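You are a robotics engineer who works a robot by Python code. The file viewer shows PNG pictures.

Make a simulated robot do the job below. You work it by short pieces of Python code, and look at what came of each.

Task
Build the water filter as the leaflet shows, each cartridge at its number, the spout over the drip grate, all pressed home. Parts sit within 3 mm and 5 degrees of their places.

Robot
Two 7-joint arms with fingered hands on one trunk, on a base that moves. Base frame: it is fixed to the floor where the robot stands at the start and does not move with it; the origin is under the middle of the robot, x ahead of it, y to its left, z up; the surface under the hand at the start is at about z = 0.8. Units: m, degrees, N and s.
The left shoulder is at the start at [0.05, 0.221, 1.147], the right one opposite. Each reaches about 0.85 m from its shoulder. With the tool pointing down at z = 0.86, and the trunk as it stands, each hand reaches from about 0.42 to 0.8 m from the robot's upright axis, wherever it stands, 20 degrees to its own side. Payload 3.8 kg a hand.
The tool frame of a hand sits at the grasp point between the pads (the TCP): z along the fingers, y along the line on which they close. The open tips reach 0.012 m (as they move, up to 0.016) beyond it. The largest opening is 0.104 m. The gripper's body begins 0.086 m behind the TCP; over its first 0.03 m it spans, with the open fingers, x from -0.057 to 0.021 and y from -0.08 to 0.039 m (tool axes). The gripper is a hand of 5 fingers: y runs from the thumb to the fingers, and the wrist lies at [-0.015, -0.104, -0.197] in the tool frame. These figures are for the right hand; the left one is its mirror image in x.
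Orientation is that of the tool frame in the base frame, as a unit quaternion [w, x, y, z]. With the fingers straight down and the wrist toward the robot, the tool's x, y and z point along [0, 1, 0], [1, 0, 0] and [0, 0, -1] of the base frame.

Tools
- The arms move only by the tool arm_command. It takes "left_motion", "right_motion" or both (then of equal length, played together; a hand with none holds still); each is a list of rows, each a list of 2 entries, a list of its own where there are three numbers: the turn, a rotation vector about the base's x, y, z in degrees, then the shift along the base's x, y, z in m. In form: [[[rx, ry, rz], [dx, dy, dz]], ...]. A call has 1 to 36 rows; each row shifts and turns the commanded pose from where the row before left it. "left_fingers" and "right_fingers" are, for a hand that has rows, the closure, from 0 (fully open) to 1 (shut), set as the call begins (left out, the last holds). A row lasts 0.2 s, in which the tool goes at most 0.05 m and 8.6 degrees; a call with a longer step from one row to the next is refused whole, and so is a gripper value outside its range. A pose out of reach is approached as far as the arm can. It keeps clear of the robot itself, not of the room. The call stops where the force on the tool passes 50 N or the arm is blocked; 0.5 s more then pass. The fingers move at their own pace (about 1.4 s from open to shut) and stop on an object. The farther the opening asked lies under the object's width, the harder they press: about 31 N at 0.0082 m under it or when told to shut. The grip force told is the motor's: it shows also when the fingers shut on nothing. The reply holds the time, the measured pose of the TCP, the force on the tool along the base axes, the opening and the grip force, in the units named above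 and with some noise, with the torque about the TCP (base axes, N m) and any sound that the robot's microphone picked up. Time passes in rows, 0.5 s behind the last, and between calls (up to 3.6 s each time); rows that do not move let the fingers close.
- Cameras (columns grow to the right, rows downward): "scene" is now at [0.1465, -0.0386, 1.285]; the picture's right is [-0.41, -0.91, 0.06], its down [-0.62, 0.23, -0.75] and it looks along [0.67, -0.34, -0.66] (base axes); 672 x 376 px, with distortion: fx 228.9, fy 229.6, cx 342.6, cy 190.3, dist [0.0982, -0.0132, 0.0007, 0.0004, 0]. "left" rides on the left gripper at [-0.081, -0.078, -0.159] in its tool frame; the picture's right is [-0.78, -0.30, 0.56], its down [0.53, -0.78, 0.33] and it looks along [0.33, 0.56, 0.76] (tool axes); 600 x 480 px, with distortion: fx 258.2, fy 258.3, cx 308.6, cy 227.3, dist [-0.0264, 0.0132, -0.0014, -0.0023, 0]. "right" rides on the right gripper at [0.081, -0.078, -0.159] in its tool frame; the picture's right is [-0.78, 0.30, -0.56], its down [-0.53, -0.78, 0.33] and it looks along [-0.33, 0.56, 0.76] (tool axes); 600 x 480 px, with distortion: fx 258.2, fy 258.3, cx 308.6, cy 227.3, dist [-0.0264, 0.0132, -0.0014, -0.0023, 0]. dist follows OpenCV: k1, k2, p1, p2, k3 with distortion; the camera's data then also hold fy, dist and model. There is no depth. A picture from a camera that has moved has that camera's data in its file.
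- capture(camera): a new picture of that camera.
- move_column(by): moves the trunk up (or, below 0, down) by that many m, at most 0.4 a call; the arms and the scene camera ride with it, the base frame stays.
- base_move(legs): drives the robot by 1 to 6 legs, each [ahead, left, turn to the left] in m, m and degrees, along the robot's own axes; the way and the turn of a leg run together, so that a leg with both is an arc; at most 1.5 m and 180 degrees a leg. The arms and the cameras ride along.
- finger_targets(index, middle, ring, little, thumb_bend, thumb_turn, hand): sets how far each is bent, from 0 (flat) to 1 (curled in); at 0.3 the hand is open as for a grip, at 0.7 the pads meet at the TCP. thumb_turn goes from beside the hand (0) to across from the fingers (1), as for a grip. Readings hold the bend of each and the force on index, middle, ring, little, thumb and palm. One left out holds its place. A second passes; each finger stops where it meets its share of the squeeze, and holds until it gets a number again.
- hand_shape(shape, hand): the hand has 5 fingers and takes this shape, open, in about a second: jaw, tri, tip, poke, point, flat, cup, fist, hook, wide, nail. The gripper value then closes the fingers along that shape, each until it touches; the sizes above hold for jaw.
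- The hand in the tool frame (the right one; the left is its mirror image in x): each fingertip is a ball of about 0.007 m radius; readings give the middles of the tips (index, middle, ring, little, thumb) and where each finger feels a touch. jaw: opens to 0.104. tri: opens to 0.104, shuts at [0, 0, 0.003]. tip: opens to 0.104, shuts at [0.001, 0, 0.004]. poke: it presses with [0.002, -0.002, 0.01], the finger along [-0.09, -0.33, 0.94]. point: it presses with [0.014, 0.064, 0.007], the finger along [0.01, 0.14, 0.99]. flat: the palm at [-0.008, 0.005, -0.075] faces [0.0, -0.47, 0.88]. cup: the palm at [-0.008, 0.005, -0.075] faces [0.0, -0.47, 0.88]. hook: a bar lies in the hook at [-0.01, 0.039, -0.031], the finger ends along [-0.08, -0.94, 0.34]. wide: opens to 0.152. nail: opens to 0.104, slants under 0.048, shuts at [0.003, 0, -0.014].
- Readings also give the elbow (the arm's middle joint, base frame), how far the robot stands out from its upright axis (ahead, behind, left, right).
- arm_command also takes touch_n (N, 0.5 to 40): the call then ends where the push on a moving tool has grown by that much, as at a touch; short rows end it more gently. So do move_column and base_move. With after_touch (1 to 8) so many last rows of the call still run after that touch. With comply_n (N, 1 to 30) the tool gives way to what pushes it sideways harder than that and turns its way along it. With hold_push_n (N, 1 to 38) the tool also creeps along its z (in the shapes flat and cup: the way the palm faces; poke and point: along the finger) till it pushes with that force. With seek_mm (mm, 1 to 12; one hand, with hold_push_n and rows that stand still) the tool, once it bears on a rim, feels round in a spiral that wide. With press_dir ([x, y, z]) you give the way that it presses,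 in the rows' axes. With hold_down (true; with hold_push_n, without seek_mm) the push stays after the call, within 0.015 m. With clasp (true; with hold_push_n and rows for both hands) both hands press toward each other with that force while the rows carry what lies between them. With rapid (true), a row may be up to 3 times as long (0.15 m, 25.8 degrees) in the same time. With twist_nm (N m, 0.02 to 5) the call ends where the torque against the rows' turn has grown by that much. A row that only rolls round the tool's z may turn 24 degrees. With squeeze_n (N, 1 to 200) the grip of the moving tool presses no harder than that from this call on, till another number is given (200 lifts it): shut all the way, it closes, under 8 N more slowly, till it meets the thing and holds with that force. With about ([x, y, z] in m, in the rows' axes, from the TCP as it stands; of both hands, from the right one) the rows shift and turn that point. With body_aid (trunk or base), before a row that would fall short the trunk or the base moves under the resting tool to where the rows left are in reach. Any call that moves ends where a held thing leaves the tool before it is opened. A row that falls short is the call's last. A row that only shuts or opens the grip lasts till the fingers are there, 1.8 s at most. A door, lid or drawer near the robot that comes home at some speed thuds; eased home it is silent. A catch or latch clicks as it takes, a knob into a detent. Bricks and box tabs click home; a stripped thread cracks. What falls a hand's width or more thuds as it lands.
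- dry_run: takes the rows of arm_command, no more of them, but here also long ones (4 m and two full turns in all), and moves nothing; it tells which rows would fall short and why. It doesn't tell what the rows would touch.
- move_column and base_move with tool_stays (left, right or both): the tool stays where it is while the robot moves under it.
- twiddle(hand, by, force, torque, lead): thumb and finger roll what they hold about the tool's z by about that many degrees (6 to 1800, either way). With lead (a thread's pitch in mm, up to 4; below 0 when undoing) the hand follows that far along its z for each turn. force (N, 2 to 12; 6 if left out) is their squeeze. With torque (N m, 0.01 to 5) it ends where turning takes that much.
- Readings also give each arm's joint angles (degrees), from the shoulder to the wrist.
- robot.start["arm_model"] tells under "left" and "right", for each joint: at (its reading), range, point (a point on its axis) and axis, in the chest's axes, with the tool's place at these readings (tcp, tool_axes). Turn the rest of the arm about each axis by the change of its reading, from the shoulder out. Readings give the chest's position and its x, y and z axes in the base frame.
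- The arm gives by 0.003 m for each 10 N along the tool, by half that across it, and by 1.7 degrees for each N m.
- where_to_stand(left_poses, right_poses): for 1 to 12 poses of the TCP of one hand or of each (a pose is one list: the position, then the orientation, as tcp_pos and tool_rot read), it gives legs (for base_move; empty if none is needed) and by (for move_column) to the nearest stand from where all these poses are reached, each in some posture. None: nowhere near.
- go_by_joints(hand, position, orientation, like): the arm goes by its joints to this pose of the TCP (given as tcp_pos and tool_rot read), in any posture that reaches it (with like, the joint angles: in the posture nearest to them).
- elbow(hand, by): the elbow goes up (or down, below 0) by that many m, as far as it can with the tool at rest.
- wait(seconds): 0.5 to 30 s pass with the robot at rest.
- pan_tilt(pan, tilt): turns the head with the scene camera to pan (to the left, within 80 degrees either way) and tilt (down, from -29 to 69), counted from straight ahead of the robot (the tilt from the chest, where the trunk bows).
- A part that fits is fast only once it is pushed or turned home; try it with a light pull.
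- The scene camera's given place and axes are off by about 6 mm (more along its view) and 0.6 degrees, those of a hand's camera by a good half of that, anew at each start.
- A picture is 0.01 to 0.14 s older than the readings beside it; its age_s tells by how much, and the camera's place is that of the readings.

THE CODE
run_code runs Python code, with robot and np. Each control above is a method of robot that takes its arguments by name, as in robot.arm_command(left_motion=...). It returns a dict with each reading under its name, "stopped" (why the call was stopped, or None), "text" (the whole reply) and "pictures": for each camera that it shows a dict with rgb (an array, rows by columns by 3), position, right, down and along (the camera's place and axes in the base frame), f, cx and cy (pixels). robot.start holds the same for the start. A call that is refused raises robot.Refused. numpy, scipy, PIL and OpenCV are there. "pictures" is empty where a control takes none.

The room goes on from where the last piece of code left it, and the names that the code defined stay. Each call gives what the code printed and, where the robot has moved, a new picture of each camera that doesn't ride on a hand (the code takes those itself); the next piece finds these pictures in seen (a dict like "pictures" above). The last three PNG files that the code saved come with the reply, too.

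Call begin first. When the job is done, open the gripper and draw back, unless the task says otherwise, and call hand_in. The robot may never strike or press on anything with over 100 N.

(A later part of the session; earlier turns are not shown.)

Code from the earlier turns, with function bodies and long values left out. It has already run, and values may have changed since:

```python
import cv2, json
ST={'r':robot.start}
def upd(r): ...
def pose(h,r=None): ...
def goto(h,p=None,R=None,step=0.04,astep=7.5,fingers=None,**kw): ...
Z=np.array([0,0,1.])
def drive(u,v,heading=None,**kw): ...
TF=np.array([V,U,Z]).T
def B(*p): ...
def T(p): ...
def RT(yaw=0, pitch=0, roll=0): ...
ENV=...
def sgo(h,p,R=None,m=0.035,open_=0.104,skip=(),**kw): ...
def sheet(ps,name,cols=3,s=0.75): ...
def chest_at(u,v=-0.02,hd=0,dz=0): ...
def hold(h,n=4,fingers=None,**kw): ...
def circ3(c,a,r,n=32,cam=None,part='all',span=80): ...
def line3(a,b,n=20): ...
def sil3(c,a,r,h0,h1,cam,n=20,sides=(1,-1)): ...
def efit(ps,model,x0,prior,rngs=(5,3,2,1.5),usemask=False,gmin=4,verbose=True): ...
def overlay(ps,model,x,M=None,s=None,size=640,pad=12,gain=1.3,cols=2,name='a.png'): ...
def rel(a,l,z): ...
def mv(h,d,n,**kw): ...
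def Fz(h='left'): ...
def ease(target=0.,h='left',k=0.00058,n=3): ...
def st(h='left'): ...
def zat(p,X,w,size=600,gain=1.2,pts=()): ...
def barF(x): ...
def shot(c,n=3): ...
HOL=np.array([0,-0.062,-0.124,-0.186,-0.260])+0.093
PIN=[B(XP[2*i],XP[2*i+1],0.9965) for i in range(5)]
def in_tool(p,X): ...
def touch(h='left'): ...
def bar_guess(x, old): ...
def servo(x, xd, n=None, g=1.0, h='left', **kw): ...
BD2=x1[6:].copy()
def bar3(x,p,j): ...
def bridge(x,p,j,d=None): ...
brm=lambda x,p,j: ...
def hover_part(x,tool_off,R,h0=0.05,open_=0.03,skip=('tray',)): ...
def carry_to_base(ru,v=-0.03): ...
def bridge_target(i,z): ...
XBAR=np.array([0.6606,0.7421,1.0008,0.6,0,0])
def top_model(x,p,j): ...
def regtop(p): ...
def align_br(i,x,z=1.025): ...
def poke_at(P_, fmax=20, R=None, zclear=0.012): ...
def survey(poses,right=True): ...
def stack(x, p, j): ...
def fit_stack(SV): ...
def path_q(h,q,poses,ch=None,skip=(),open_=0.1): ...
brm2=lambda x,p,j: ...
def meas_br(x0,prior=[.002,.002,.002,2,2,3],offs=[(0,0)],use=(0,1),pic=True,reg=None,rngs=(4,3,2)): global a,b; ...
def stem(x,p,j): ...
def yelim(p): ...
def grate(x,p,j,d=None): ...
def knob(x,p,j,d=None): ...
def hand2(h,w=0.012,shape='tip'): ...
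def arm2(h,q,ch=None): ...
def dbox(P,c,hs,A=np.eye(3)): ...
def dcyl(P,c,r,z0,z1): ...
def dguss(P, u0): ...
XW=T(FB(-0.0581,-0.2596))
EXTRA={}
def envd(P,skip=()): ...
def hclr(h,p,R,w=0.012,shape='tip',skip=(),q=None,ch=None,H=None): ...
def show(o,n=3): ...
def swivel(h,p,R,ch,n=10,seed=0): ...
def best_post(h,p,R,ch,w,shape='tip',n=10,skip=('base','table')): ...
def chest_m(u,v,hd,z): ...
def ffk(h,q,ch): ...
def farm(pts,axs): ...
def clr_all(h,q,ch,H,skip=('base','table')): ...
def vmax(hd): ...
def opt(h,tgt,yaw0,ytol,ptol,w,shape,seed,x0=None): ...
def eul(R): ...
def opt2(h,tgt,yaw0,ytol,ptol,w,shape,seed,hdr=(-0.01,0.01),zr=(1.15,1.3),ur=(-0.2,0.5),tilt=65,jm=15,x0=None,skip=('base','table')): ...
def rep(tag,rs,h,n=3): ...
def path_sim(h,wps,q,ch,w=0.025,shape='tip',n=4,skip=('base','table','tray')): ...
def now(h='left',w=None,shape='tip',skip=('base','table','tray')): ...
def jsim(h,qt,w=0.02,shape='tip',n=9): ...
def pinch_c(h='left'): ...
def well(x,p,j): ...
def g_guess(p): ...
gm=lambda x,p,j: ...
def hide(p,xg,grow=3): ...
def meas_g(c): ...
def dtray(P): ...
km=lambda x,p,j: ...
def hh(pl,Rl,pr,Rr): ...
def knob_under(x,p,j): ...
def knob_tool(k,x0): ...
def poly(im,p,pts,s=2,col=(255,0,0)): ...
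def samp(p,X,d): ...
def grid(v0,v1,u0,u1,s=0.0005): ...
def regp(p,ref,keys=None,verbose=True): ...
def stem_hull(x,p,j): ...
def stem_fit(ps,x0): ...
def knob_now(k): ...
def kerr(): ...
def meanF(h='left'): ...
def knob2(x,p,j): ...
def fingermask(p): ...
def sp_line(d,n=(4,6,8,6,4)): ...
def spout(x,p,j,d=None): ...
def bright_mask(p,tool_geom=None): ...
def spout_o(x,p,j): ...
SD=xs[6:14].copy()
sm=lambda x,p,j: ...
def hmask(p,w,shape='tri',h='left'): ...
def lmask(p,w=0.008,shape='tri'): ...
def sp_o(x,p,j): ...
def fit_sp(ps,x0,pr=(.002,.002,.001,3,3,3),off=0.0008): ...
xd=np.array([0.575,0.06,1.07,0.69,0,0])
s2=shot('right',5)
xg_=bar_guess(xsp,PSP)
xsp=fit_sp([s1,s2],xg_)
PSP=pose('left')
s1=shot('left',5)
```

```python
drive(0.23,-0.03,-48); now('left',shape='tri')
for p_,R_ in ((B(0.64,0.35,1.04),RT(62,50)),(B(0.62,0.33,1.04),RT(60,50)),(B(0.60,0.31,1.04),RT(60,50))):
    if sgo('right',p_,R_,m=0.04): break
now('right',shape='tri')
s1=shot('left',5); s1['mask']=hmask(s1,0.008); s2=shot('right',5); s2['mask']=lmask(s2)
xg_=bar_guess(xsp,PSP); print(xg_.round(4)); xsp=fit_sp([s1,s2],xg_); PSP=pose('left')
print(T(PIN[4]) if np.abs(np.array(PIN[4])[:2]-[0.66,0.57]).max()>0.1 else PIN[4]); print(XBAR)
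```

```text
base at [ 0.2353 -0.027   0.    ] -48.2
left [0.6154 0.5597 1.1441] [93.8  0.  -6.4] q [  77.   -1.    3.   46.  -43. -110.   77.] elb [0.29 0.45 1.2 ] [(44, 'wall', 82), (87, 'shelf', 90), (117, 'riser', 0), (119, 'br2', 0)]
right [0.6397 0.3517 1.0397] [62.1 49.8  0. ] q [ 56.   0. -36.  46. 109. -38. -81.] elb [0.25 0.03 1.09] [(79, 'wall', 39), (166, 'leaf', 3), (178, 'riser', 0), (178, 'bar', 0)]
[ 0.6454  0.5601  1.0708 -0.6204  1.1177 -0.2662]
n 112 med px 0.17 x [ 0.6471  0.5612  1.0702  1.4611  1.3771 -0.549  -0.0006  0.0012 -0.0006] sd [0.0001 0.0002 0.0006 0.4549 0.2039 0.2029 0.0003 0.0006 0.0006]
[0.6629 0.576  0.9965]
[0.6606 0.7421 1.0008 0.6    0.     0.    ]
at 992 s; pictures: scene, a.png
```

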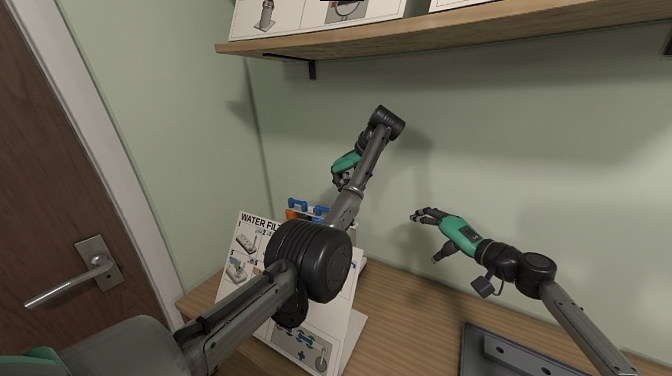

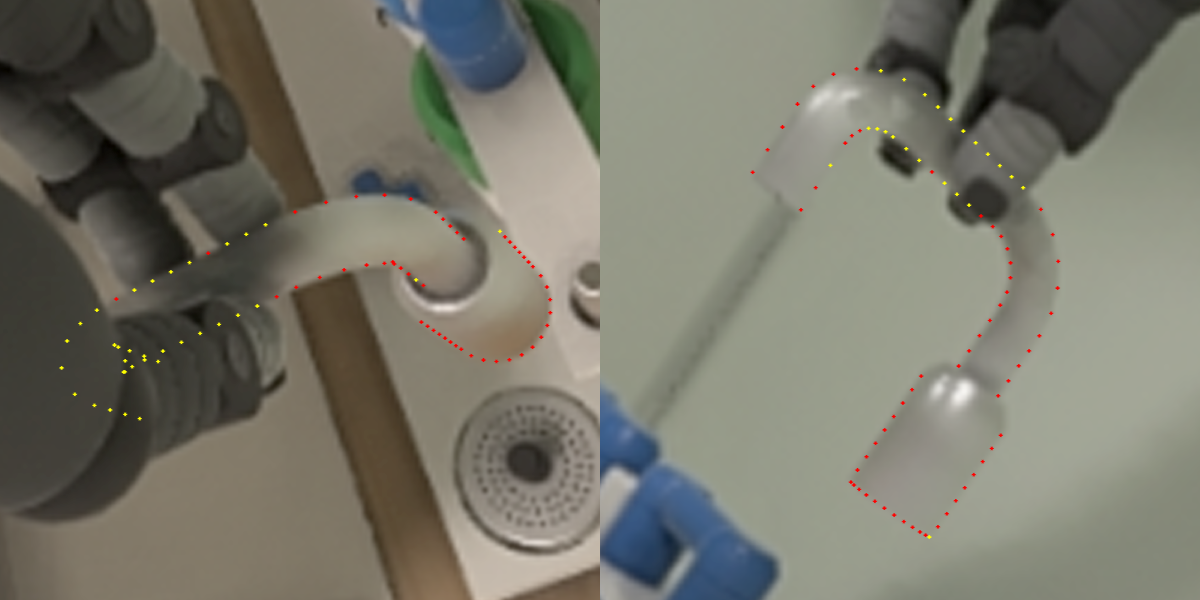

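```python
xe=xsp.copy(); xe[3]=0.7
r=servo(xe,np.array([0.663,0.576,1.031,0.69,0,0]),touch_n=4); st(); now('left',shape='tri')
PINT=np.array([0.6629,0.576,1.0008])
def pinm(x,p,j):
    c=B(PINT+x[:3]); L=sil3(c,Z,0.0059,0.002,0.013,p,8)+sil3(c,Z,0.009,-0.06,-0.02,p,8)
    F,Rb=barF(XBAR+np.r_[x[:3],0,0,0]); return L+bar3(XBAR+np.r_[x[:3],0,0,0],p,0)
s1=shot('left',5); s2=shot('right',5)
sheet([zat(s1,B(0.663,0.576,1.02),60,700,pts=[B(0.6629,0.576,1.019),B(0.6629,0.576,1.001)]),zat(s2,B(0.655,0.576,1.04),50,700,pts=[B(0.6629,0.576,1.019),B(0.6629,0.576,1.001)])],'a.png',2,1)
print(BD2)
```

```text
t 994.6 T [0.6333 0.5778 1.1042] rot [-5.6 -3.8 93.7] F [-0.4  0.3 -1.5] M [ 0.01  0.02 -0.01] w 0.0042 gf 14.2 [8.0, 6.1, 0.0, 0.0, 14.3, 0.0] 
left [0.6333 0.5778 1.1042] [93.8 -1.3 -5.9] q [  79.    1.    5.   36.  -41. -103.   81.] elb [0.29 0.46 1.21] [(24, 'wall', 82), (73, 'br2', 3), (74, 'riser', 0), (91, 'bar', 0)]
[0.0073 0.014  0.0147 0.0055]
at 995 s; pictures: scene, a.png
```

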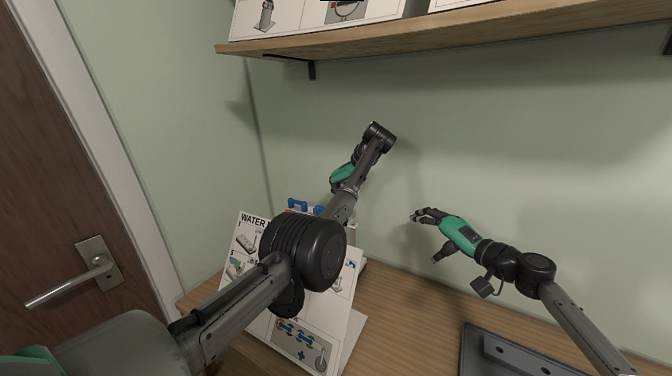

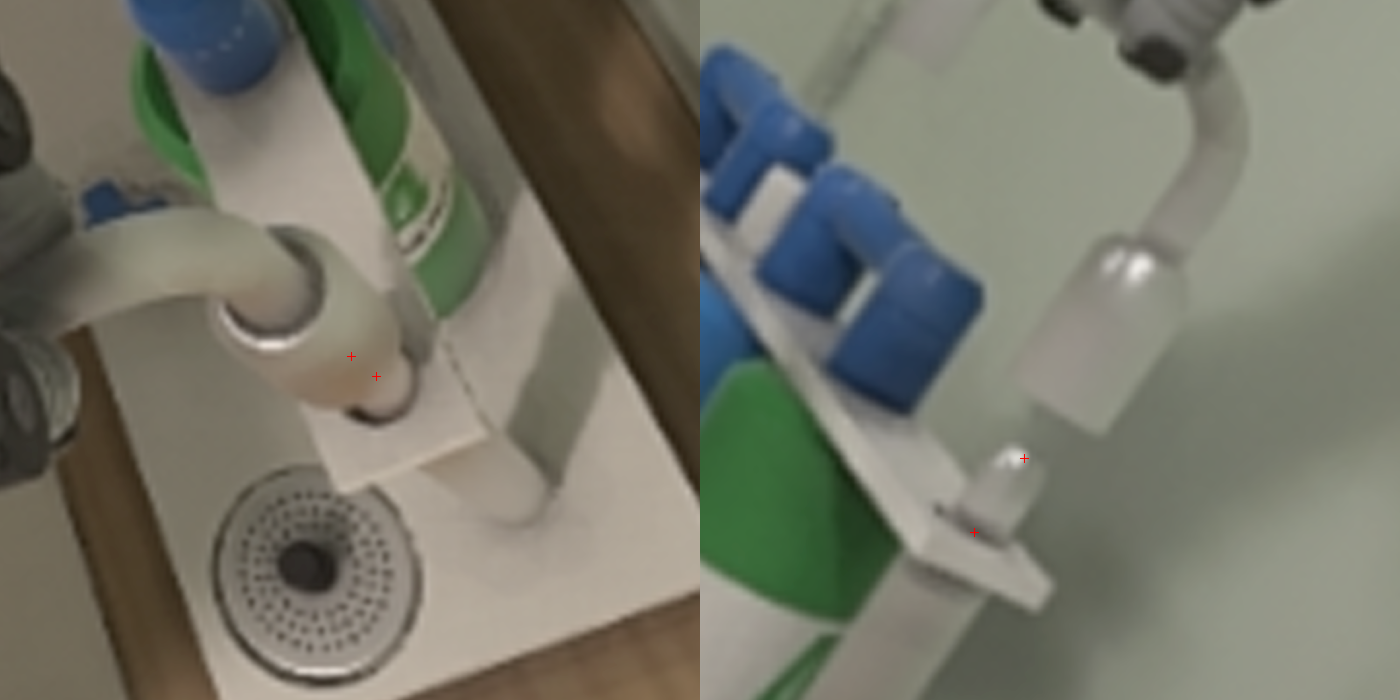

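```python
def jm(x,p,j):
    # x: spout pose 6, bar dv,du,dz, per-view offsets
    d=x[9+3*j:12+3*j]; xx=np.array(x[:6]); xx[:3]+=d; L=spout(xx,p,j,SD); c=B(PINT+d); xb_=XBAR+np.r_[x[6:9]+d,0,0,0]; F,Rb=barF(xb_); hw=0.014; l1=HOL[4]-0.0147; th=0.0055; cl=Rb.T@(p['position']-F(0,0))
    for s in (1,-1):
        zz=-th if s*cl[0]>hw else 0
        if p['cam']=='left' or s<0: L.append(line3(F(s*hw,l1+0.001,zz),F(s*hw,l1+0.06,zz),14))
    L.append(line3(F(-hw,l1,-th),F(hw,l1,-th),8))
    cb=B(np.array([0.6633,0.5751,0.8446])+d); ax=(c-cb)/np.linalg.norm(c-cb)
    if p['cam']=='left': L+=sil3(cb,ax,0.009,0.003,0.04,p,8)+[circ3(cb,Z,0.009,8,p,'near',70),circ3(B(np.array([XW[0],XW[1],0.8446])+d),Z,0.028,24)]
    else: L+=sil3(cb,ax,0.009,0.09,0.145,p,12)+sil3(c,Z,0.0059,0.002,min(0.013,max(0.003,x_gap[0]-0.002)),p,6)
    return L
x_gap=[0.03]
def meas_sp(x0,show_=True):
    s1=shot('left',5); s1['mask']=hmask(s1,0.008); s2=shot('right',5); s2['mask']=lmask(s2); x_gap[0]=x0[2]-1.0008
    x,M=efit([s1,s2],jm,np.r_[x0[:6],np.zeros(9)],[.002,.002,.002,2,2,2,.001,.001,.0005]+[0.0012]*6,rngs=(3,2,1.5,1.5),usemask=True,gmin=3,verbose=False)
    print('socket-pin mm',((x[:3]-PINT)*1e3).round(1),'yaw,rx,ry',(x[3:6]-[0.69,0,0]).round(1),'bar',(x[6:9]*1e3).round(1),'views',(x[9:]*1e3).round(1))
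    if show_: sheet([cv2.resize(im,(700,700)) for im in overlay([s1,s2],jm,x,M,size=700,name=None)],'a.png',2,1)
    return x
xj=meas_sp(np.array([0.663,0.576,1.031,0.69,0,0])); PSP=pose('left')
```

```text
socket-pin mm [-0.6  0.3 30.8] yaw,rx,ry [ 1.3  0.4 -0. ] bar [-0.7  0.6  0. ] views [ 0.7 -1.2  2.1  0.2  1.1  0. ]
at 995 s; pictures: a.png
```

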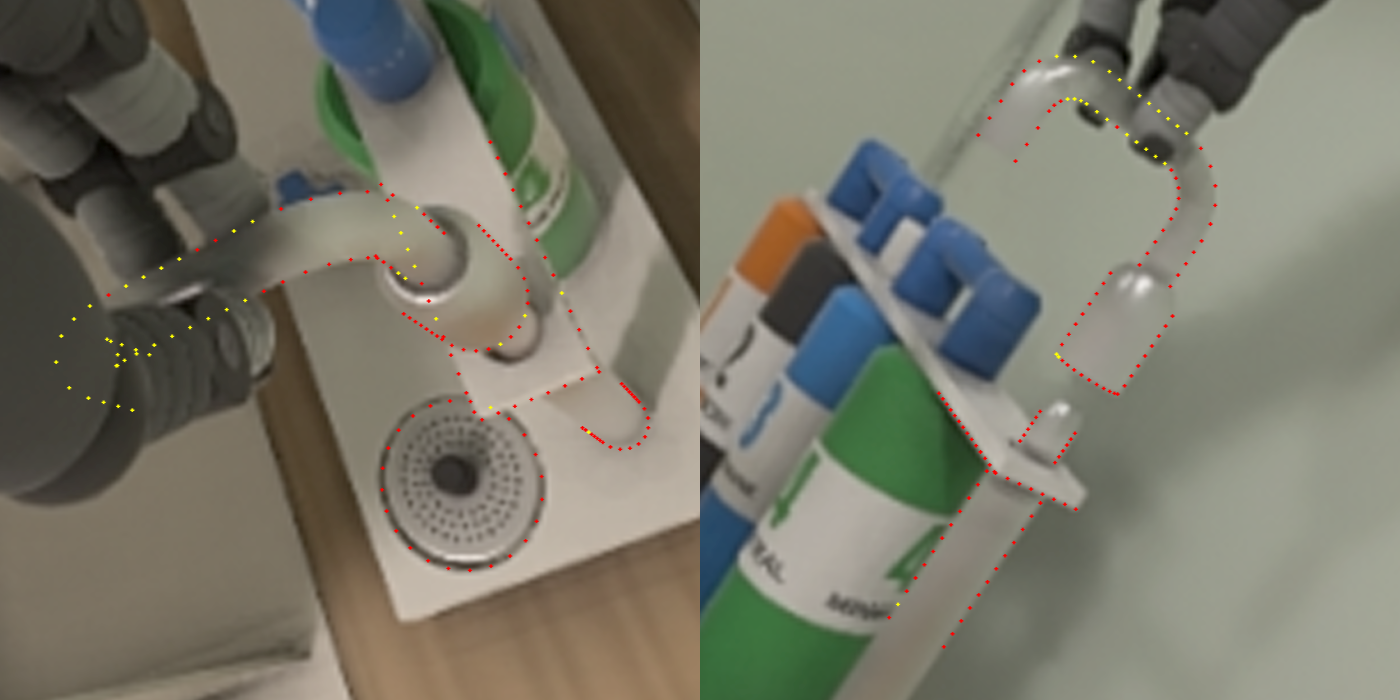

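```python
xd=np.r_[PINT+[0,0,0.022],xj[3]-0.7,0,0]; r=servo(xj[:6],xd,n=4,touch_n=3); st()
if not r['stopped']: r=mv('left',[0,0,-0.012],8,touch_n=3); st(); touch()
now('left',shape='tri')
xj=meas_sp(bar_guess(xj[:6],PSP)); PSP=pose('left')
```

```text
t 995.7 T [0.6332 0.579  1.0964] rot [-5.5 -3.7 93. ] F [ 0.   0.  -0.6] M [ 0.01  0.03 -0.01] w 0.0043 gf 13.6 [7.9, 6.1, 0.0, 0.1, 14.2, 0.0] 
t 997.8 T [0.6308 0.5776 1.083 ] rot [-5.6 -3.6 93.2] F [ 0.8 -0.9 -1.1] M [ 0.02  0.01 -0.05] w 0.0043 gf 14.2 [7.9, 6.1, 0.1, 0.0, 14.0, 0.0] 
  tips [[-0.0099, 0.0076, 0.0037], [0.0077, 0.0092, 0.005]] [-0.0006, -0.0121, 0.0032] touch ['left_touch: [[-0.0085, 0.0029, 0.0039], [0.0088, 0.0044, 0.0044], -, -, [-0.0011, -0.0061, 0.0042]]']
left [0.6308 0.5776 1.083 ] [93.3 -1.5 -5.8] q [  76.    1.    5.   38.  -41. -102.   81.] elb [0.29 0.46 1.19] [(27, 'wall', 82), (54, 'riser', 0), (55, 'br2', 3), (70, 'bar', 0)]
socket-pin mm [-0.1  0.2 10.3] yaw,rx,ry [ 0.3 -0.1 -0.8] bar [-0.7  0.9 -0.1] views [ 0.6 -1.7  0.9  0.2  0.9  0.1]
at 998 s; pictures: scene, a.png
```

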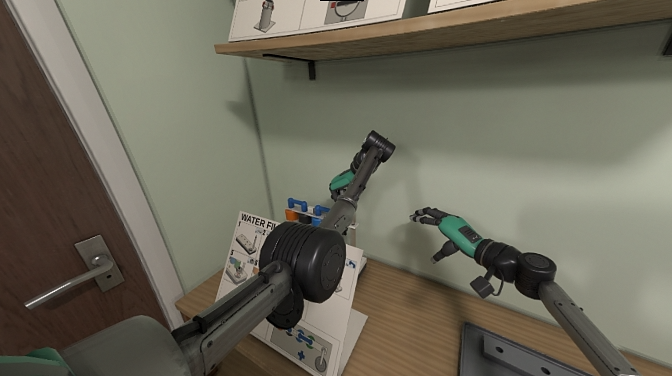

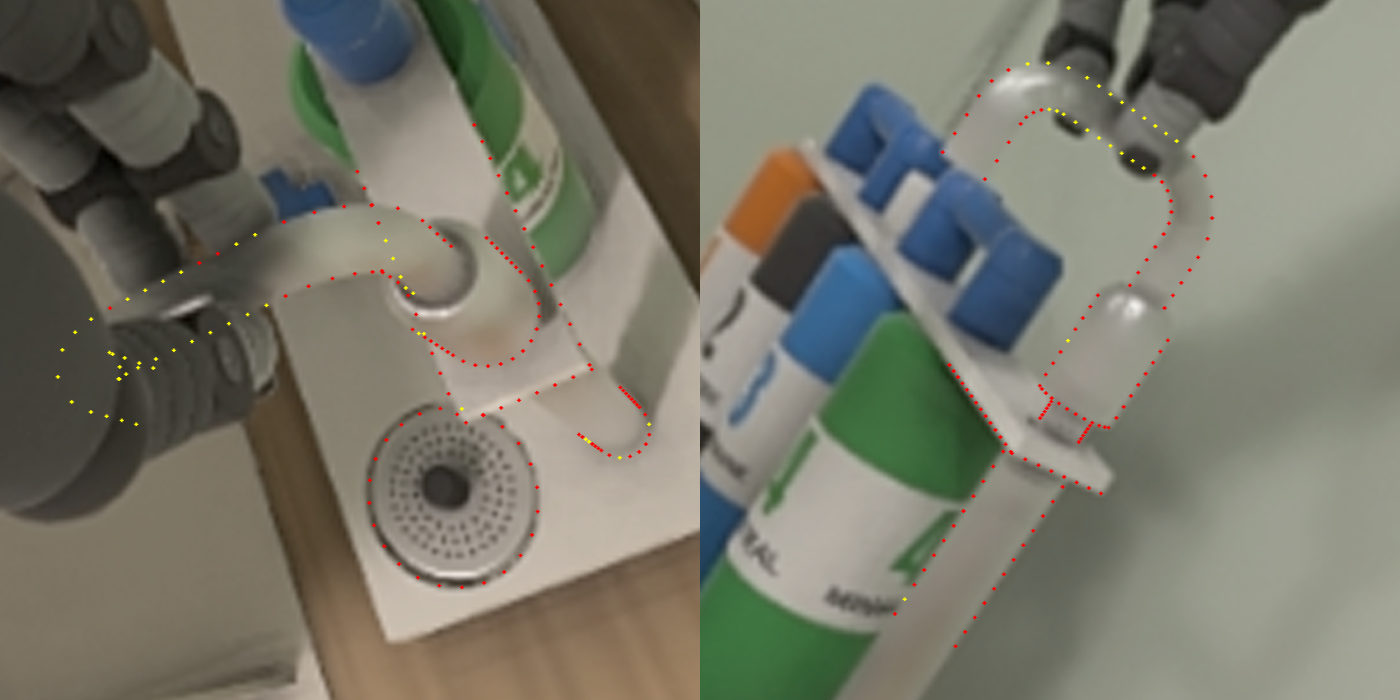

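```python
r=mv('left',[0.0008,0,-0.008],6,touch_n=3); st(); touch()
xj=meas_sp(bar_guess(xj[:6],PSP)); PSP=pose('left')
```

```text
t 999.5 T [0.6339 0.5772 1.0766] rot [-5.6 -3.6 93.2] F [-0.2 -0.7 -0.9] M [-0.02 -0.01 -0.03] w 0.0043 gf 13.9 [8.0, 6.1, 0.1, 0.0, 13.9, 0.1] 
  tips [[-0.0099, 0.0076, 0.0037], [0.0077, 0.0092, 0.005]] [-0.0006, -0.0121, 0.0032] touch ['left_touch: [[-0.0089, 0.0024, 0.0039], [0.0082, 0.0043, 0.004], -, -, [-0.0005, -0.007, 0.0045]]']
socket-pin mm [ 0.6 -0.9  0.2] yaw,rx,ry [-0.7 -0.5  0.1] bar [-0.7  0.1  0.4] views [ 0.1 -1.   1.4 -0.3  0.2 -0.1]
at 999 s; pictures: scene, a.png
```

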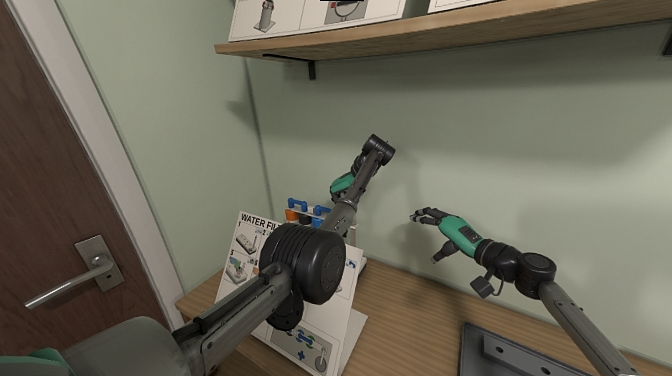

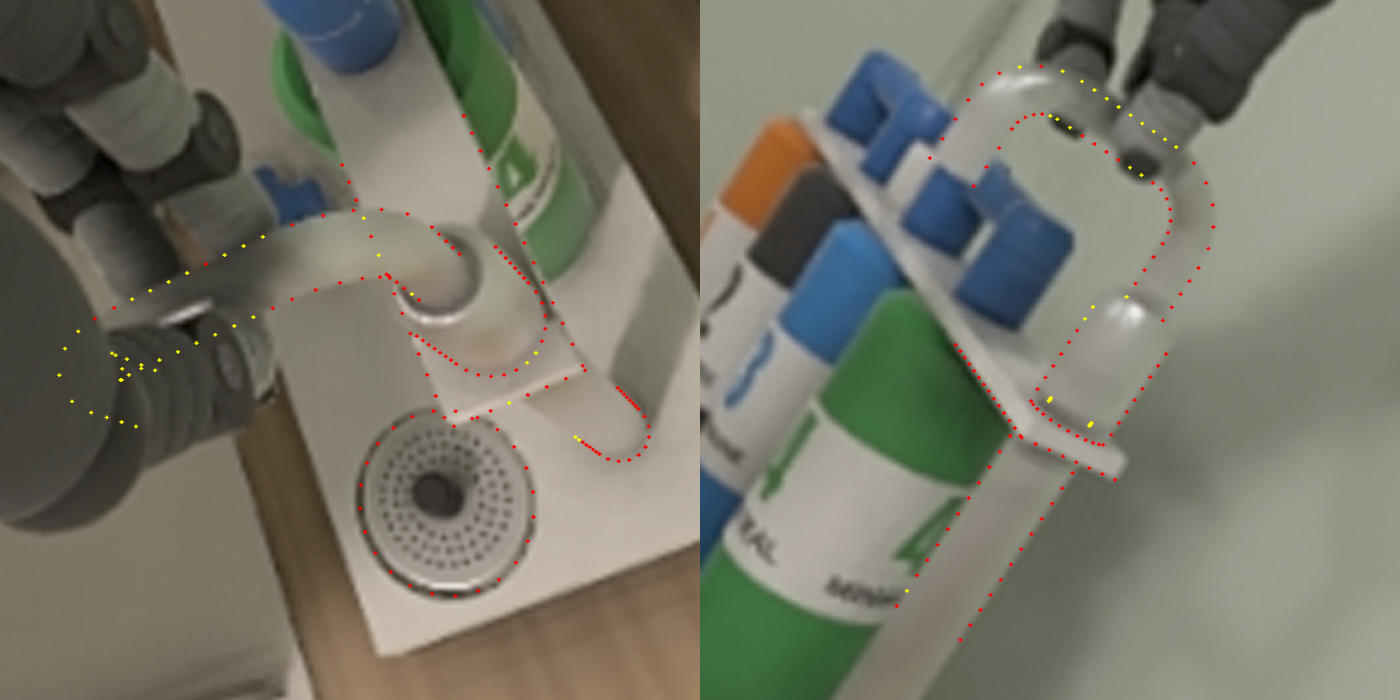

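```python
for i in range(7):
    r=mv('left',[0.0001,0,-0.0016],4,touch_n=10); st()
    if 'snap' in r['text'] or r['stopped'] or Fz('left')>5: break
touch(); x0=bar_guess(xj[:6],PSP); x0[:3]=PINT; xj=meas_sp(x0); PSP=pose('left')
```

```text
t 1000.6 T [0.6347 0.578  1.0753] rot [-5.6 -3.6 93.2] F [-0.4 -0.3 -0.3] M [-0.01  0.02 -0.03] w 0.0043 gf 14.2 [7.8, 6.3, 0.0, 0.1, 14.2, 0.1] 
t 1001.6 T [0.6332 0.5774 1.0749] rot [-5.6 -3.6 93.2] F [-1.4 -0.7  1.6] M [0.01 0.01 0.01] w 0.0043 gf 14.2 [8.1, 6.5, 0.1, 0.0, 14.9, 0.0] 
t 1002.5 T [0.6326 0.5774 1.075 ] rot [-5.5 -3.7 93.3] F [-1.8  1.   4.6] M [ 0.03  0.   -0.02] w 0.0043 gf 13.9 [8.5, 6.7, 0.0, 0.0, 15.2, 0.0] ['heard: snap']
  tips [[-0.0099, 0.0076, 0.0037], [0.0077, 0.0092, 0.005]] [-0.0006, -0.0121, 0.0032] touch ['left_touch: [[-0.0093, 0.0031, 0.0039], [0.0087, 0.0041, 0.0022], -, -, [-0.0002, -0.0076, 0.0028]]']
socket-pin mm [-0.  -0.8 -0.7] yaw,rx,ry [-0.7 -0.4  0.1] bar [-0.8  0.2 -0.1] views [ 0.  -0.   0.6 -1.  -0.1 -0.2]
at 1003 s; pictures: scene, a.png
```

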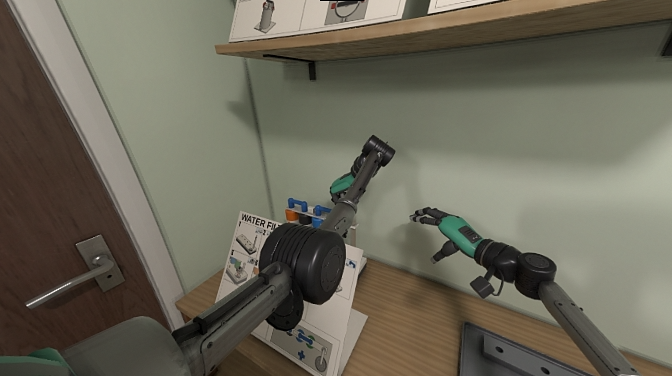

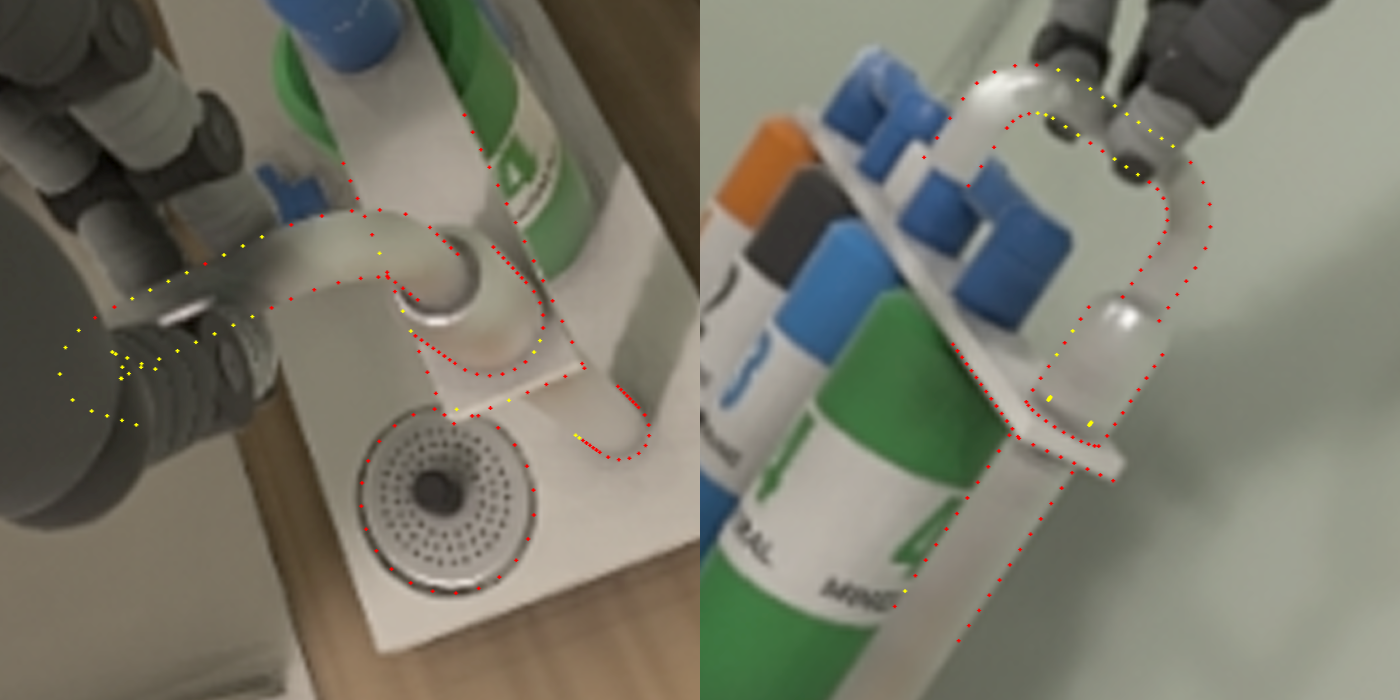

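```python
mv('left',[-0.0004,0,0.002],4,touch_n=8); st()
for i in range(3):
    r=mv('left',[0,0,0.0015],4,touch_n=5); F=meanF(); st()
    if r['stopped'] or F[2]<-2.5: break
ease(0.,k=0.0005,n=2); st()
hold('left',3,1.0,squeeze_n=3); hold('left',6,0.72); st(); touch()
s1=shot('left',5); s1['mask']=hmask(s1,0.03); 
r=mv('left',[-0.004,0,0.03],6,touch_n=3); st(); now('left',shape='tri')
s3=shot('left',5); s3['mask']=hmask(s3,0.03); s2=shot('right',5); s2['mask']=lmask(s2,0.03)
x,M=efit([s1,s2,s3],jm,np.r_[PINT+[0,0,0.0015],0.69,0,0,np.zeros(12)],[.001,.001,.001,2,2,2,.001,.001,.0005]+[0.0012]*9,rngs=(2,1.5,1.5),usemask=True,gmin=3,verbose=False)
print('socket-pin mm',((x[:3]-PINT)*1e3).round(1),'yaw,rx,ry',(x[3:6]-[0.69,0,0]).round(1),'bar',(x[6:9]*1e3).round(1),'views',(x[9:]*1e3).round(1)); XSPF=x[:6].copy()
overlay([s1,s2,s3],jm,x,M,size=560,cols=3);
```

```text
t 1003.5 T [0.6339 0.5786 1.0738] rot [-5.6 -3.6 93.2] F [ 0.6 -0.2  2.7] M [ 0.   -0.01 -0.01] w 0.0043 gf 13.7 [8.0, 6.5, 0.0, 0.0, 15.3, 0.0] 
t 1005.6 T [0.634  0.5779 1.0757] rot [-6.  -3.5 93. ] F [-0.3 -0.5 -1.2] M [ 0.01  0.01 -0.04] w 0.0039 gf 14.1 [7.2, 6.5, 0.0, 0.1, 14.1, 0.0] 
t 1007.7 T [0.6346 0.5779 1.0762] rot [-6.  -3.6 93. ] F [-1.6  1.5 -1.6] M [ 0.02 -0.03 -0.02] w 0.0035 gf 13.8 [7.9, 5.9, 0.0, 0.0, 13.5, 0.1] 
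t 1009.9 T [0.6336 0.5802 1.079 ] rot [-6.1 -3.4 93.3] F [ 0.2  0.7 -0.6] M [-0.02  0.06 -0.01] w 0.0037 gf 14.2 [7.7, 6.7, 0.0, 0.0, 14.4, 0.0] ['heard: pop']
t 1009.9 T [0.6336 0.5802 1.079 ] rot [-6.1 -3.4 93.3] F [ 0.2  0.7 -0.6] M [-0.02  0.06 -0.01] w 0.0037 gf 14.2 [7.7, 6.7, 0.0, 0.0, 14.4, 0.0] ['heard: pop']
t 1013.3 T [0.6335 0.5798 1.0788] rot [-6.  -3.5 93.1] F [ 0.5  0.8 -0.8] M [-0.01  0.03  0.01] w 0.0297 gf 0.2 [0.0, 0.0, 0.1, 0.0, 0.0, 0.0] 
  tips [[-0.0089, 0.0213, 0.0044], [0.0093, 0.0223, 0.0036]] [-0.0006, -0.0223, 0.0034] touch []
t 1014.9 T [0.6293 0.5773 1.1085] rot [-6.  -3.5 93. ] F [-1.3 -0.1 -0.1] M [ 0.01  0.04 -0.02] w 0.0297 gf 0.1 [0.1, 0.1, 0.0, 0.0, 0.0, 0.0] 
left [0.6293 0.5773 1.1085] [93.2 -1.8 -5.9] q [  78.    1.    5.   39.  -41. -104.   79.] elb [0.29 0.46 1.2 ] [(30, 'wall', 82), (70, 'br2', 0), (80, 'riser', 0), (95, 'bar', 0)]
socket-pin mm [-0.1 -0.5  0.5] yaw,rx,ry [-0.8 -0.2 -1.4] bar [-0.6  0.8  0.4] views [ 1.1 -0.1  1.3 -0.8 -1.1  0.3  1.4 -1.5  1.1]
at 1015 s; pictures: scene, a.png
```

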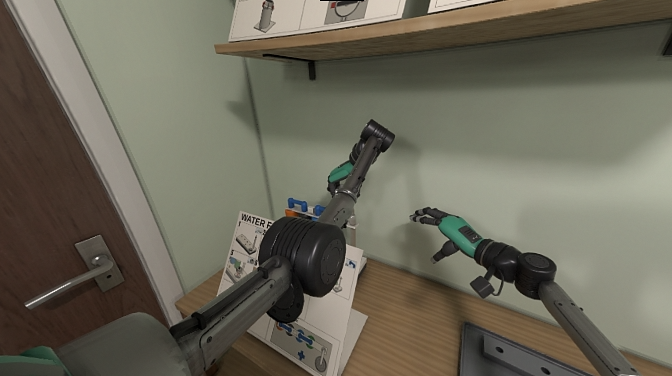

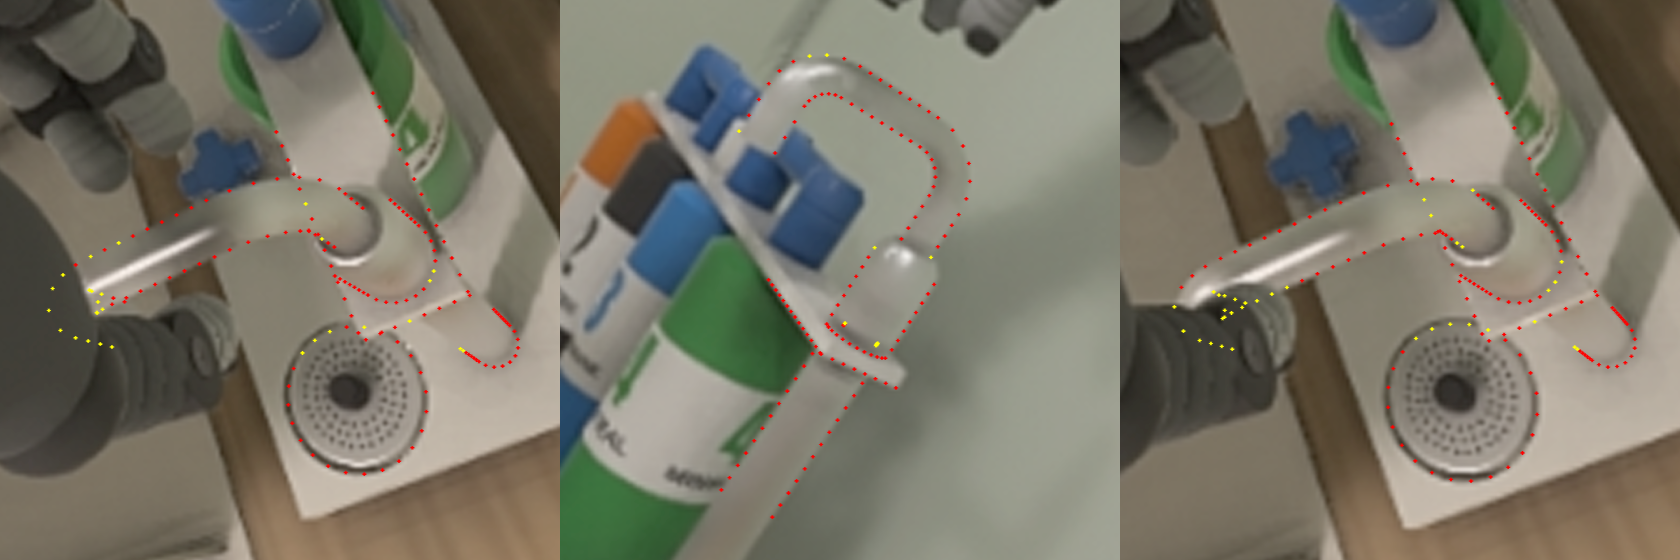

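```python
_upd0=upd; HEARD=[]
def upd(r):
    out=_upd0(r)
    for l in r['text'].split('\n'):
        if l.startswith('heard'): HEARD.append((r['time_s'],l)); print('  >>',r['time_s'],l)
    return out
dl=(x[9:12]+x[15:18])/2   # left camera's view offset
xx=XSPF.copy(); xx[:3]+=dl; F,Rb=barF(xx); GP=F(-0.027,0,SD[3]); RP=Rb@TF.T@RT(92,0,-5); pc=np.array([0.0,-0.0012,0.0036]); tg=GP-RP@pc; print(T(tg),eul(RP))
r=goto('left',tg+Z*0.012,RP,step=0.006,touch_n=3); st(); now('left',shape='tri')
r=goto('left',tg,RP,step=0.004,touch_n=2.5); st(); touch()
s1=shot('left',5); s1['mask']=hmask(s1,0.03)
x1,M=efit([s1],sm,xx,[.001,.001,.0004,.5,.3,.3],rngs=(3,2,1.5),usemask=True,gmin=3)
print('grip point in tool (camera)',in_tool(s1,barF(x1)[0](-0.027,0,SD[3])).round(4)); overlay([s1],sm,x1,M,size=600);
```

```text
[0.6348 0.5763 1.0754] [91.9 -0.3 -6.4]
t 1016.3 T [0.6343 0.5787 1.0875] rot [-5.1 -4.7 91.5] F [ 0.9  0.3 -0.6] M [ 0.01  0.01 -0.04] w 0.0297 gf 0.0 [0.0, 0.0, 0.0, 0.0, 0.0, 0.1] 
left [0.6343 0.5787 1.0875] [91.7 -0.3 -6.2] q [  75.    1.    4.   39.  -41. -101.   80.] elb [0.28 0.46 1.19] [(27, 'wall', 82), (52, 'br2', 0), (60, 'riser', 46), (74, 'bar', 46)]
t 1017.4 T [0.6355 0.5762 1.0737] rot [-5.1 -4.8 92.1] F [ 0.2 -1.   0. ] M [0.03 0.   0.01] w 0.0297 gf 0.1 [0.1, 0.0, 0.1, 0.0, 0.1, 0.1] 
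  tips [[-0.0089, 0.0213, 0.0044], [0.0093, 0.0223, 0.0036]] [-0.0006, -0.0223, 0.0034] touch []
n 62 med px 0.2 x [ 0.6641  0.5747  1.0026  0.0986  0.0101 -1.4959] sd [0.0001 0.0002 0.0004 0.2532 0.1743 0.2072]
grip point in tool (camera) [-0.0003  0.0002  0.0021]
at 1017 s; pictures: scene, a.png
```

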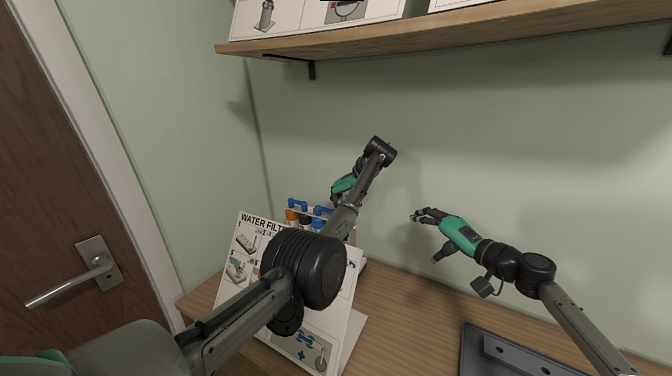

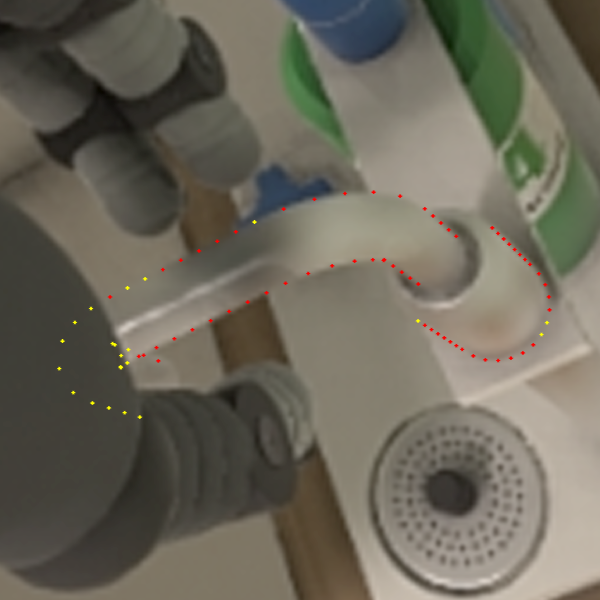

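```python
mv('left',[0,0.001,0.001],3); st()
hold('left',10,1.0,squeeze_n=5); st(); touch()
hold('left',3,1.0,squeeze_n=11); st(); touch()
xj=meas_sp(np.r_[XSPF[:3],0.2,0,-1.0]); PSP=pose('left')
```

```text
t 1018.5 T [0.6344 0.5755 1.0752] rot [-5.1 -4.8 92.1] F [ 0.4 -0.3 -0.2] M [ 0.01  0.   -0.02] w 0.0297 gf 0.0 [0.0, 0.0, 0.1, 0.0, 0.0, 0.1] 
t 1021.4 T [0.6359 0.5767 1.077 ] rot [-5.1 -4.8 92.1] F [-1.  -0.4  1.3] M [-0.01 -0.02 -0.02] w 0.004 gf 4.7 [2.4, 3.1, 0.0, 0.0, 5.4, 0.1] 
  tips [[-0.007, 0.0069, 0.0038], [0.0085, 0.0068, 0.0039]] [0.001, -0.0142, 0.0037] touch ['left_touch: [[-0.0081, 0.0033, 0.0052], [0.0078, 0.0019, 0.0049], -, -, [0.0002, -0.008, 0.0052]]']
t 1022.1 T [0.6359 0.5766 1.077 ] rot [-5.1 -4.8 92.1] F [-0.2 -0.2  0.6] M [-0.04  0.02  0.01] w 0.0036 gf 10.8 [4.3, 6.0, 0.1, 0.0, 10.3, 0.0] 
  tips [[-0.0096, 0.0083, 0.0035], [0.008, 0.0073, 0.0044]] [-0.0001, -0.0132, 0.0032] touch ['left_touch: [[-0.0088, 0.0029, 0.0051], [0.0077, 0.0025, 0.0049], -, -, [0.0007, -0.0084, 0.0042]]']
socket-pin mm [ 0.8 -0.   0.5] yaw,rx,ry [ 4.3  0.8 -2.9] bar [-0.5  0.9  0.2] views [ 0.9 -0.4  1.4  0.1  0.5 -0. ]
at 1022 s; pictures: scene, a.png
```

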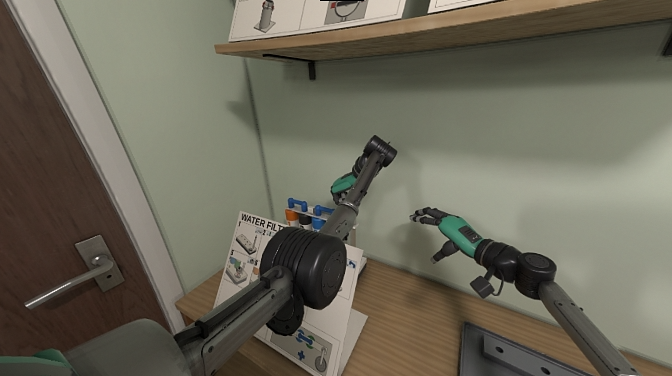

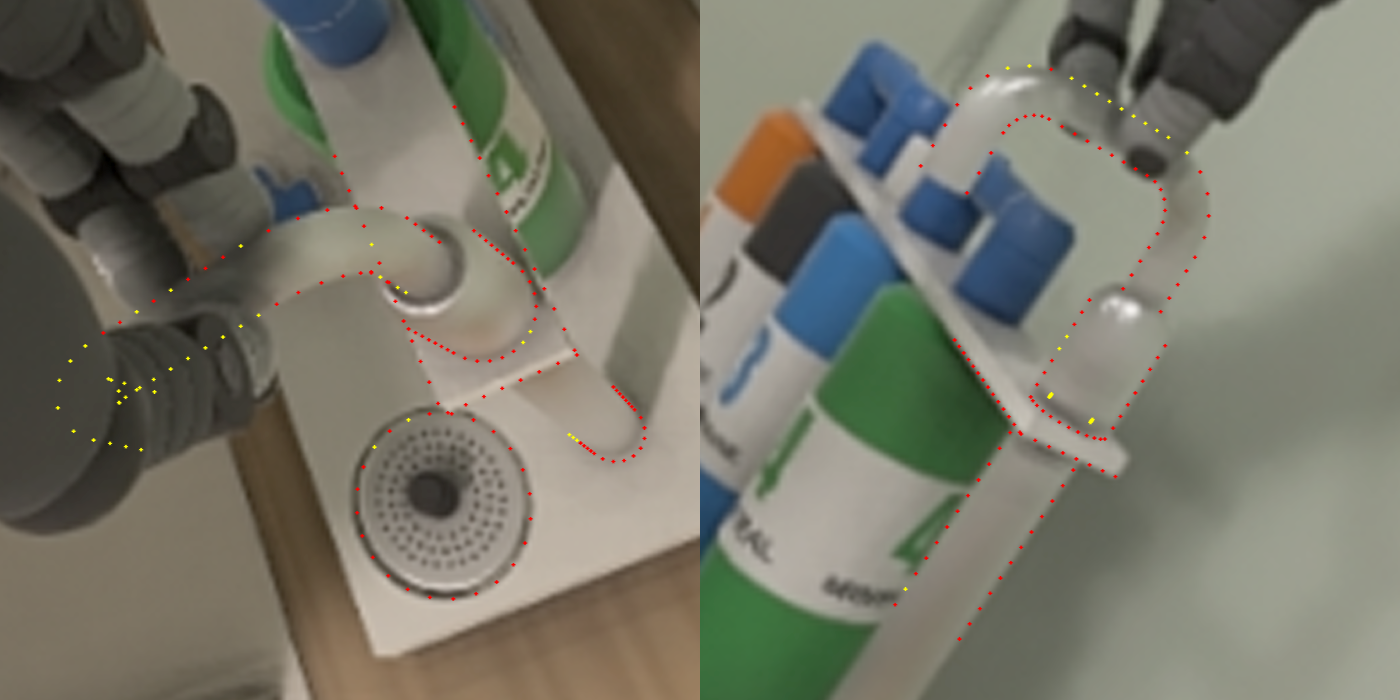

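```python
hold('left',3,1.0,squeeze_n=14)
for i in range(3):
    xd=np.r_[PINT+[0,0,0.0035],0.69,0,0.3]; xc_=xj[:6].copy(); xc_[:2]=PINT[:2]+np.clip(xc_[:2]-PINT[:2],-0.0004,0.0004)
    if i>0: xd[2]=xc_[2]
    r=servo(xc_,xd,n=5,touch_n=4); st(); now('left',shape='tri')
    xj=meas_sp(np.r_[PINT+[0,0,0.004],0.69,0,0]); PSP=pose('left')
    if abs(xj[3]-0.69)<1.0 and np.abs(xj[4:6]).max()<0.9: break
touch()
```

```text
t 1024.3 T [0.6394 0.5786 1.0807] rot [-3.2 -1.3 87.9] F [ 1.  -0.4 -1.3] M [ 0.01 -0.02  0.04] w 0.0037 gf 13.7 [5.3, 7.9, 0.1, 0.0, 13.0, 0.1] 
left [0.6394 0.5786 1.0807] [88.  -1.2 -2.9] q [ 80.   2.   4.  30. -40. -98.  77.] elb [0.29 0.46 1.21] [(18, 'wall', 82), (50, 'riser', 0), (52, 'br2', 3), (67, 'bar', 0)]
socket-pin mm [-0.1 -0.7  1.3] yaw,rx,ry [-0.6  0.4  2.2] bar [-0.4  0.6  0.5] views [ 0.4 -0.7  2.1 -0.8 -1.2  0.3]
t 1025.7 T [0.6385 0.5786 1.0799] rot [-5.2 -2.6 88.4] F [ 0.6  0.1 -0.7] M [ 0.03 -0.01  0.03] w 0.0037 gf 14.0 [5.9, 7.1, 0.0, 0.0, 13.0, 0.1] 
left [0.6385 0.5786 1.0799] [88.6 -1.6 -5. ] q [  75.    1.    5.   38.  -40. -100.   77.] elb [0.29 0.46 1.19] [(24, 'wall', 82), (49, 'riser', 0), (51, 'br2', 3), (66, 'bar', 12)]
socket-pin mm [ 1.  -0.7  3.6] yaw,rx,ry [ 1.5 -0.9 -0.6] bar [-0.6  0.8  0.1] views [ 1.1 -1.1  1.1  0.6  1.6 -0.1]
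t 1026.9 T [0.6383 0.5781 1.0795] rot [-3.9 -2.1 87. ] F [ 0.4 -0.3 -0.5] M [-0.03  0.03  0.  ] w 0.0037 gf 14.3 [5.8, 7.1, 0.0, 0.0, 12.9, 0.1] 
left [0.6383 0.5781 1.0795] [87.1 -1.  -3.9] q [ 76.   2.   4.  37. -40. -99.  75.] elb [0.29 0.46 1.19] [(23, 'wall', 82), (49, 'riser', 0), (52, 'br2', 3), (66, 'bar', 0)]
socket-pin mm [-0.2 -0.5  2.6] yaw,rx,ry [ 0.1 -0.4  1. ] bar [-0.5  0.7  0.3] views [ 0.8 -1.2  1.  -0.2  0.   0.1]
  tips [[-0.0086, 0.007, 0.0031], [0.008, 0.0073, 0.0044]] [-0.0008, -0.0131, 0.0031] touch ['left_touch: [[-0.009, 0.0031, 0.0048], [0.0072, 0.0013, 0.0047], -, -, [-0.0011, -0.0078, 0.0045]]']
at 1027 s; pictures: scene, a.png
```

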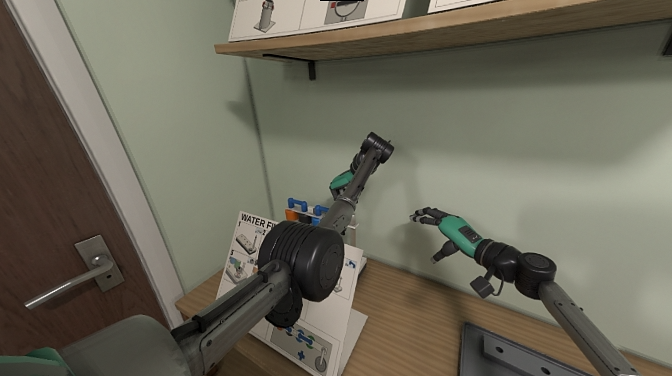

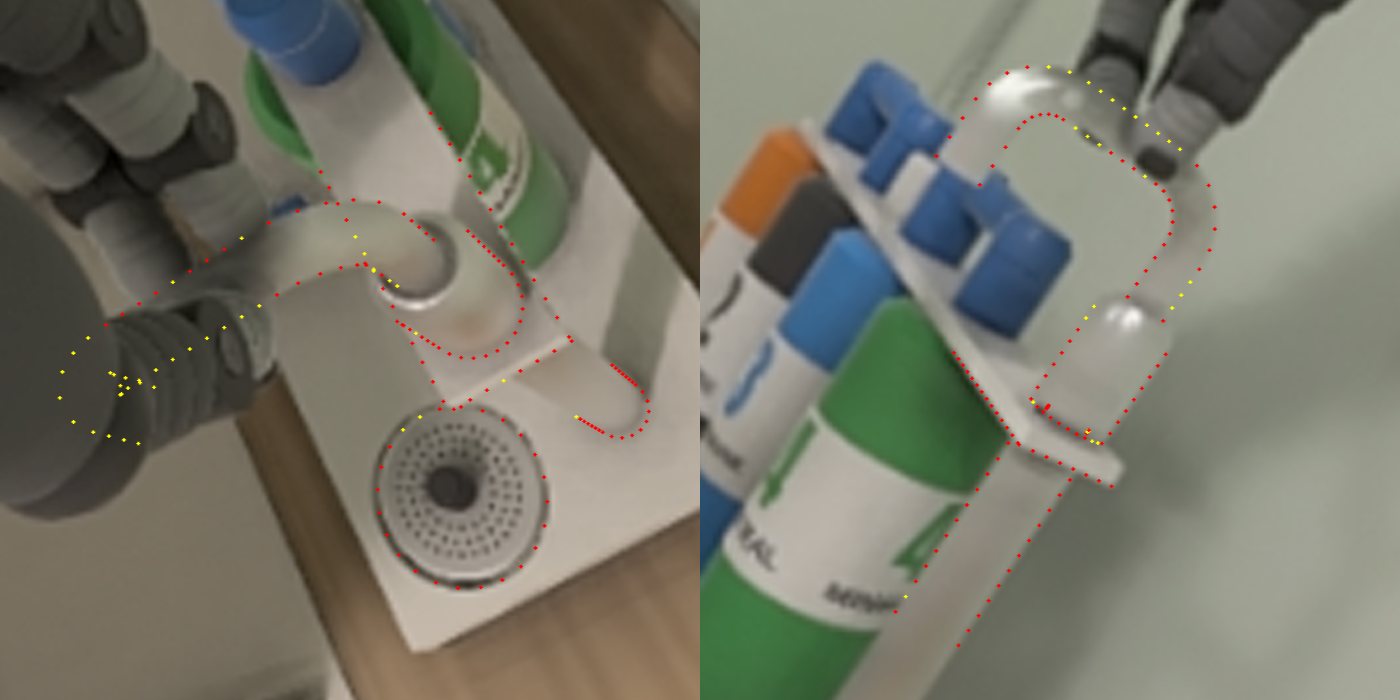

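```python
for i in range(7):
    r=mv('left',[0.0,0,-0.0016],4,touch_n=10); st()
    if 'snap' in r['text'] or r['stopped'] or Fz('left')>6: break
touch(); xj=meas_sp(np.r_[PINT+[0,0,0.0015],0.69,0,0]); PSP=pose('left')
```

```text
t 1027.9 T [0.6377 0.5784 1.0795] rot [-4.1 -2.1 87. ] F [ 0.2  0.9 -1.3] M [ 0.01 -0.01  0.  ] w 0.0037 gf 13.8 [5.7, 7.2, 0.1, 0.0, 12.9, 0.1] 
t 1029.2 T [0.6378 0.5788 1.0764] rot [-3.6 -2.6 86.9] F [-0.8 -0.1  1.5] M [-0.03 -0.04 -0.03] w 0.004 gf 13.5 [5.9, 7.3, 0.0, 0.1, 13.8, 0.0] 
  >> 1030.4 heard: snap
t 1030.4 T [0.6368 0.578  1.0775] rot [-3.7 -2.5 87. ] F [-1.2 -1.2  4.2] M [0.   0.   0.01] w 0.0041 gf 14.0 [6.3, 7.6, 0.0, 0.1, 14.7, 0.0] ['heard: snap']
  tips [[-0.0099, 0.0067, 0.0037], [0.0087, 0.0056, 0.0035]] [-0.0008, -0.0131, 0.0031] touch ['left_touch: [[-0.009, 0.0028, 0.0054], [0.0092, 0.0015, 0.0053], -, -, [0.0, -0.0085, 0.0046]]']
socket-pin mm [ 0.1 -0.6 -0.1] yaw,rx,ry [ 0.3 -0.4 -0.1] bar [-0.6  0.8  0.3] views [ 0.6 -0.9  1.5 -0.7 -1.3  0.4]
at 1030 s; pictures: scene, a.png
```

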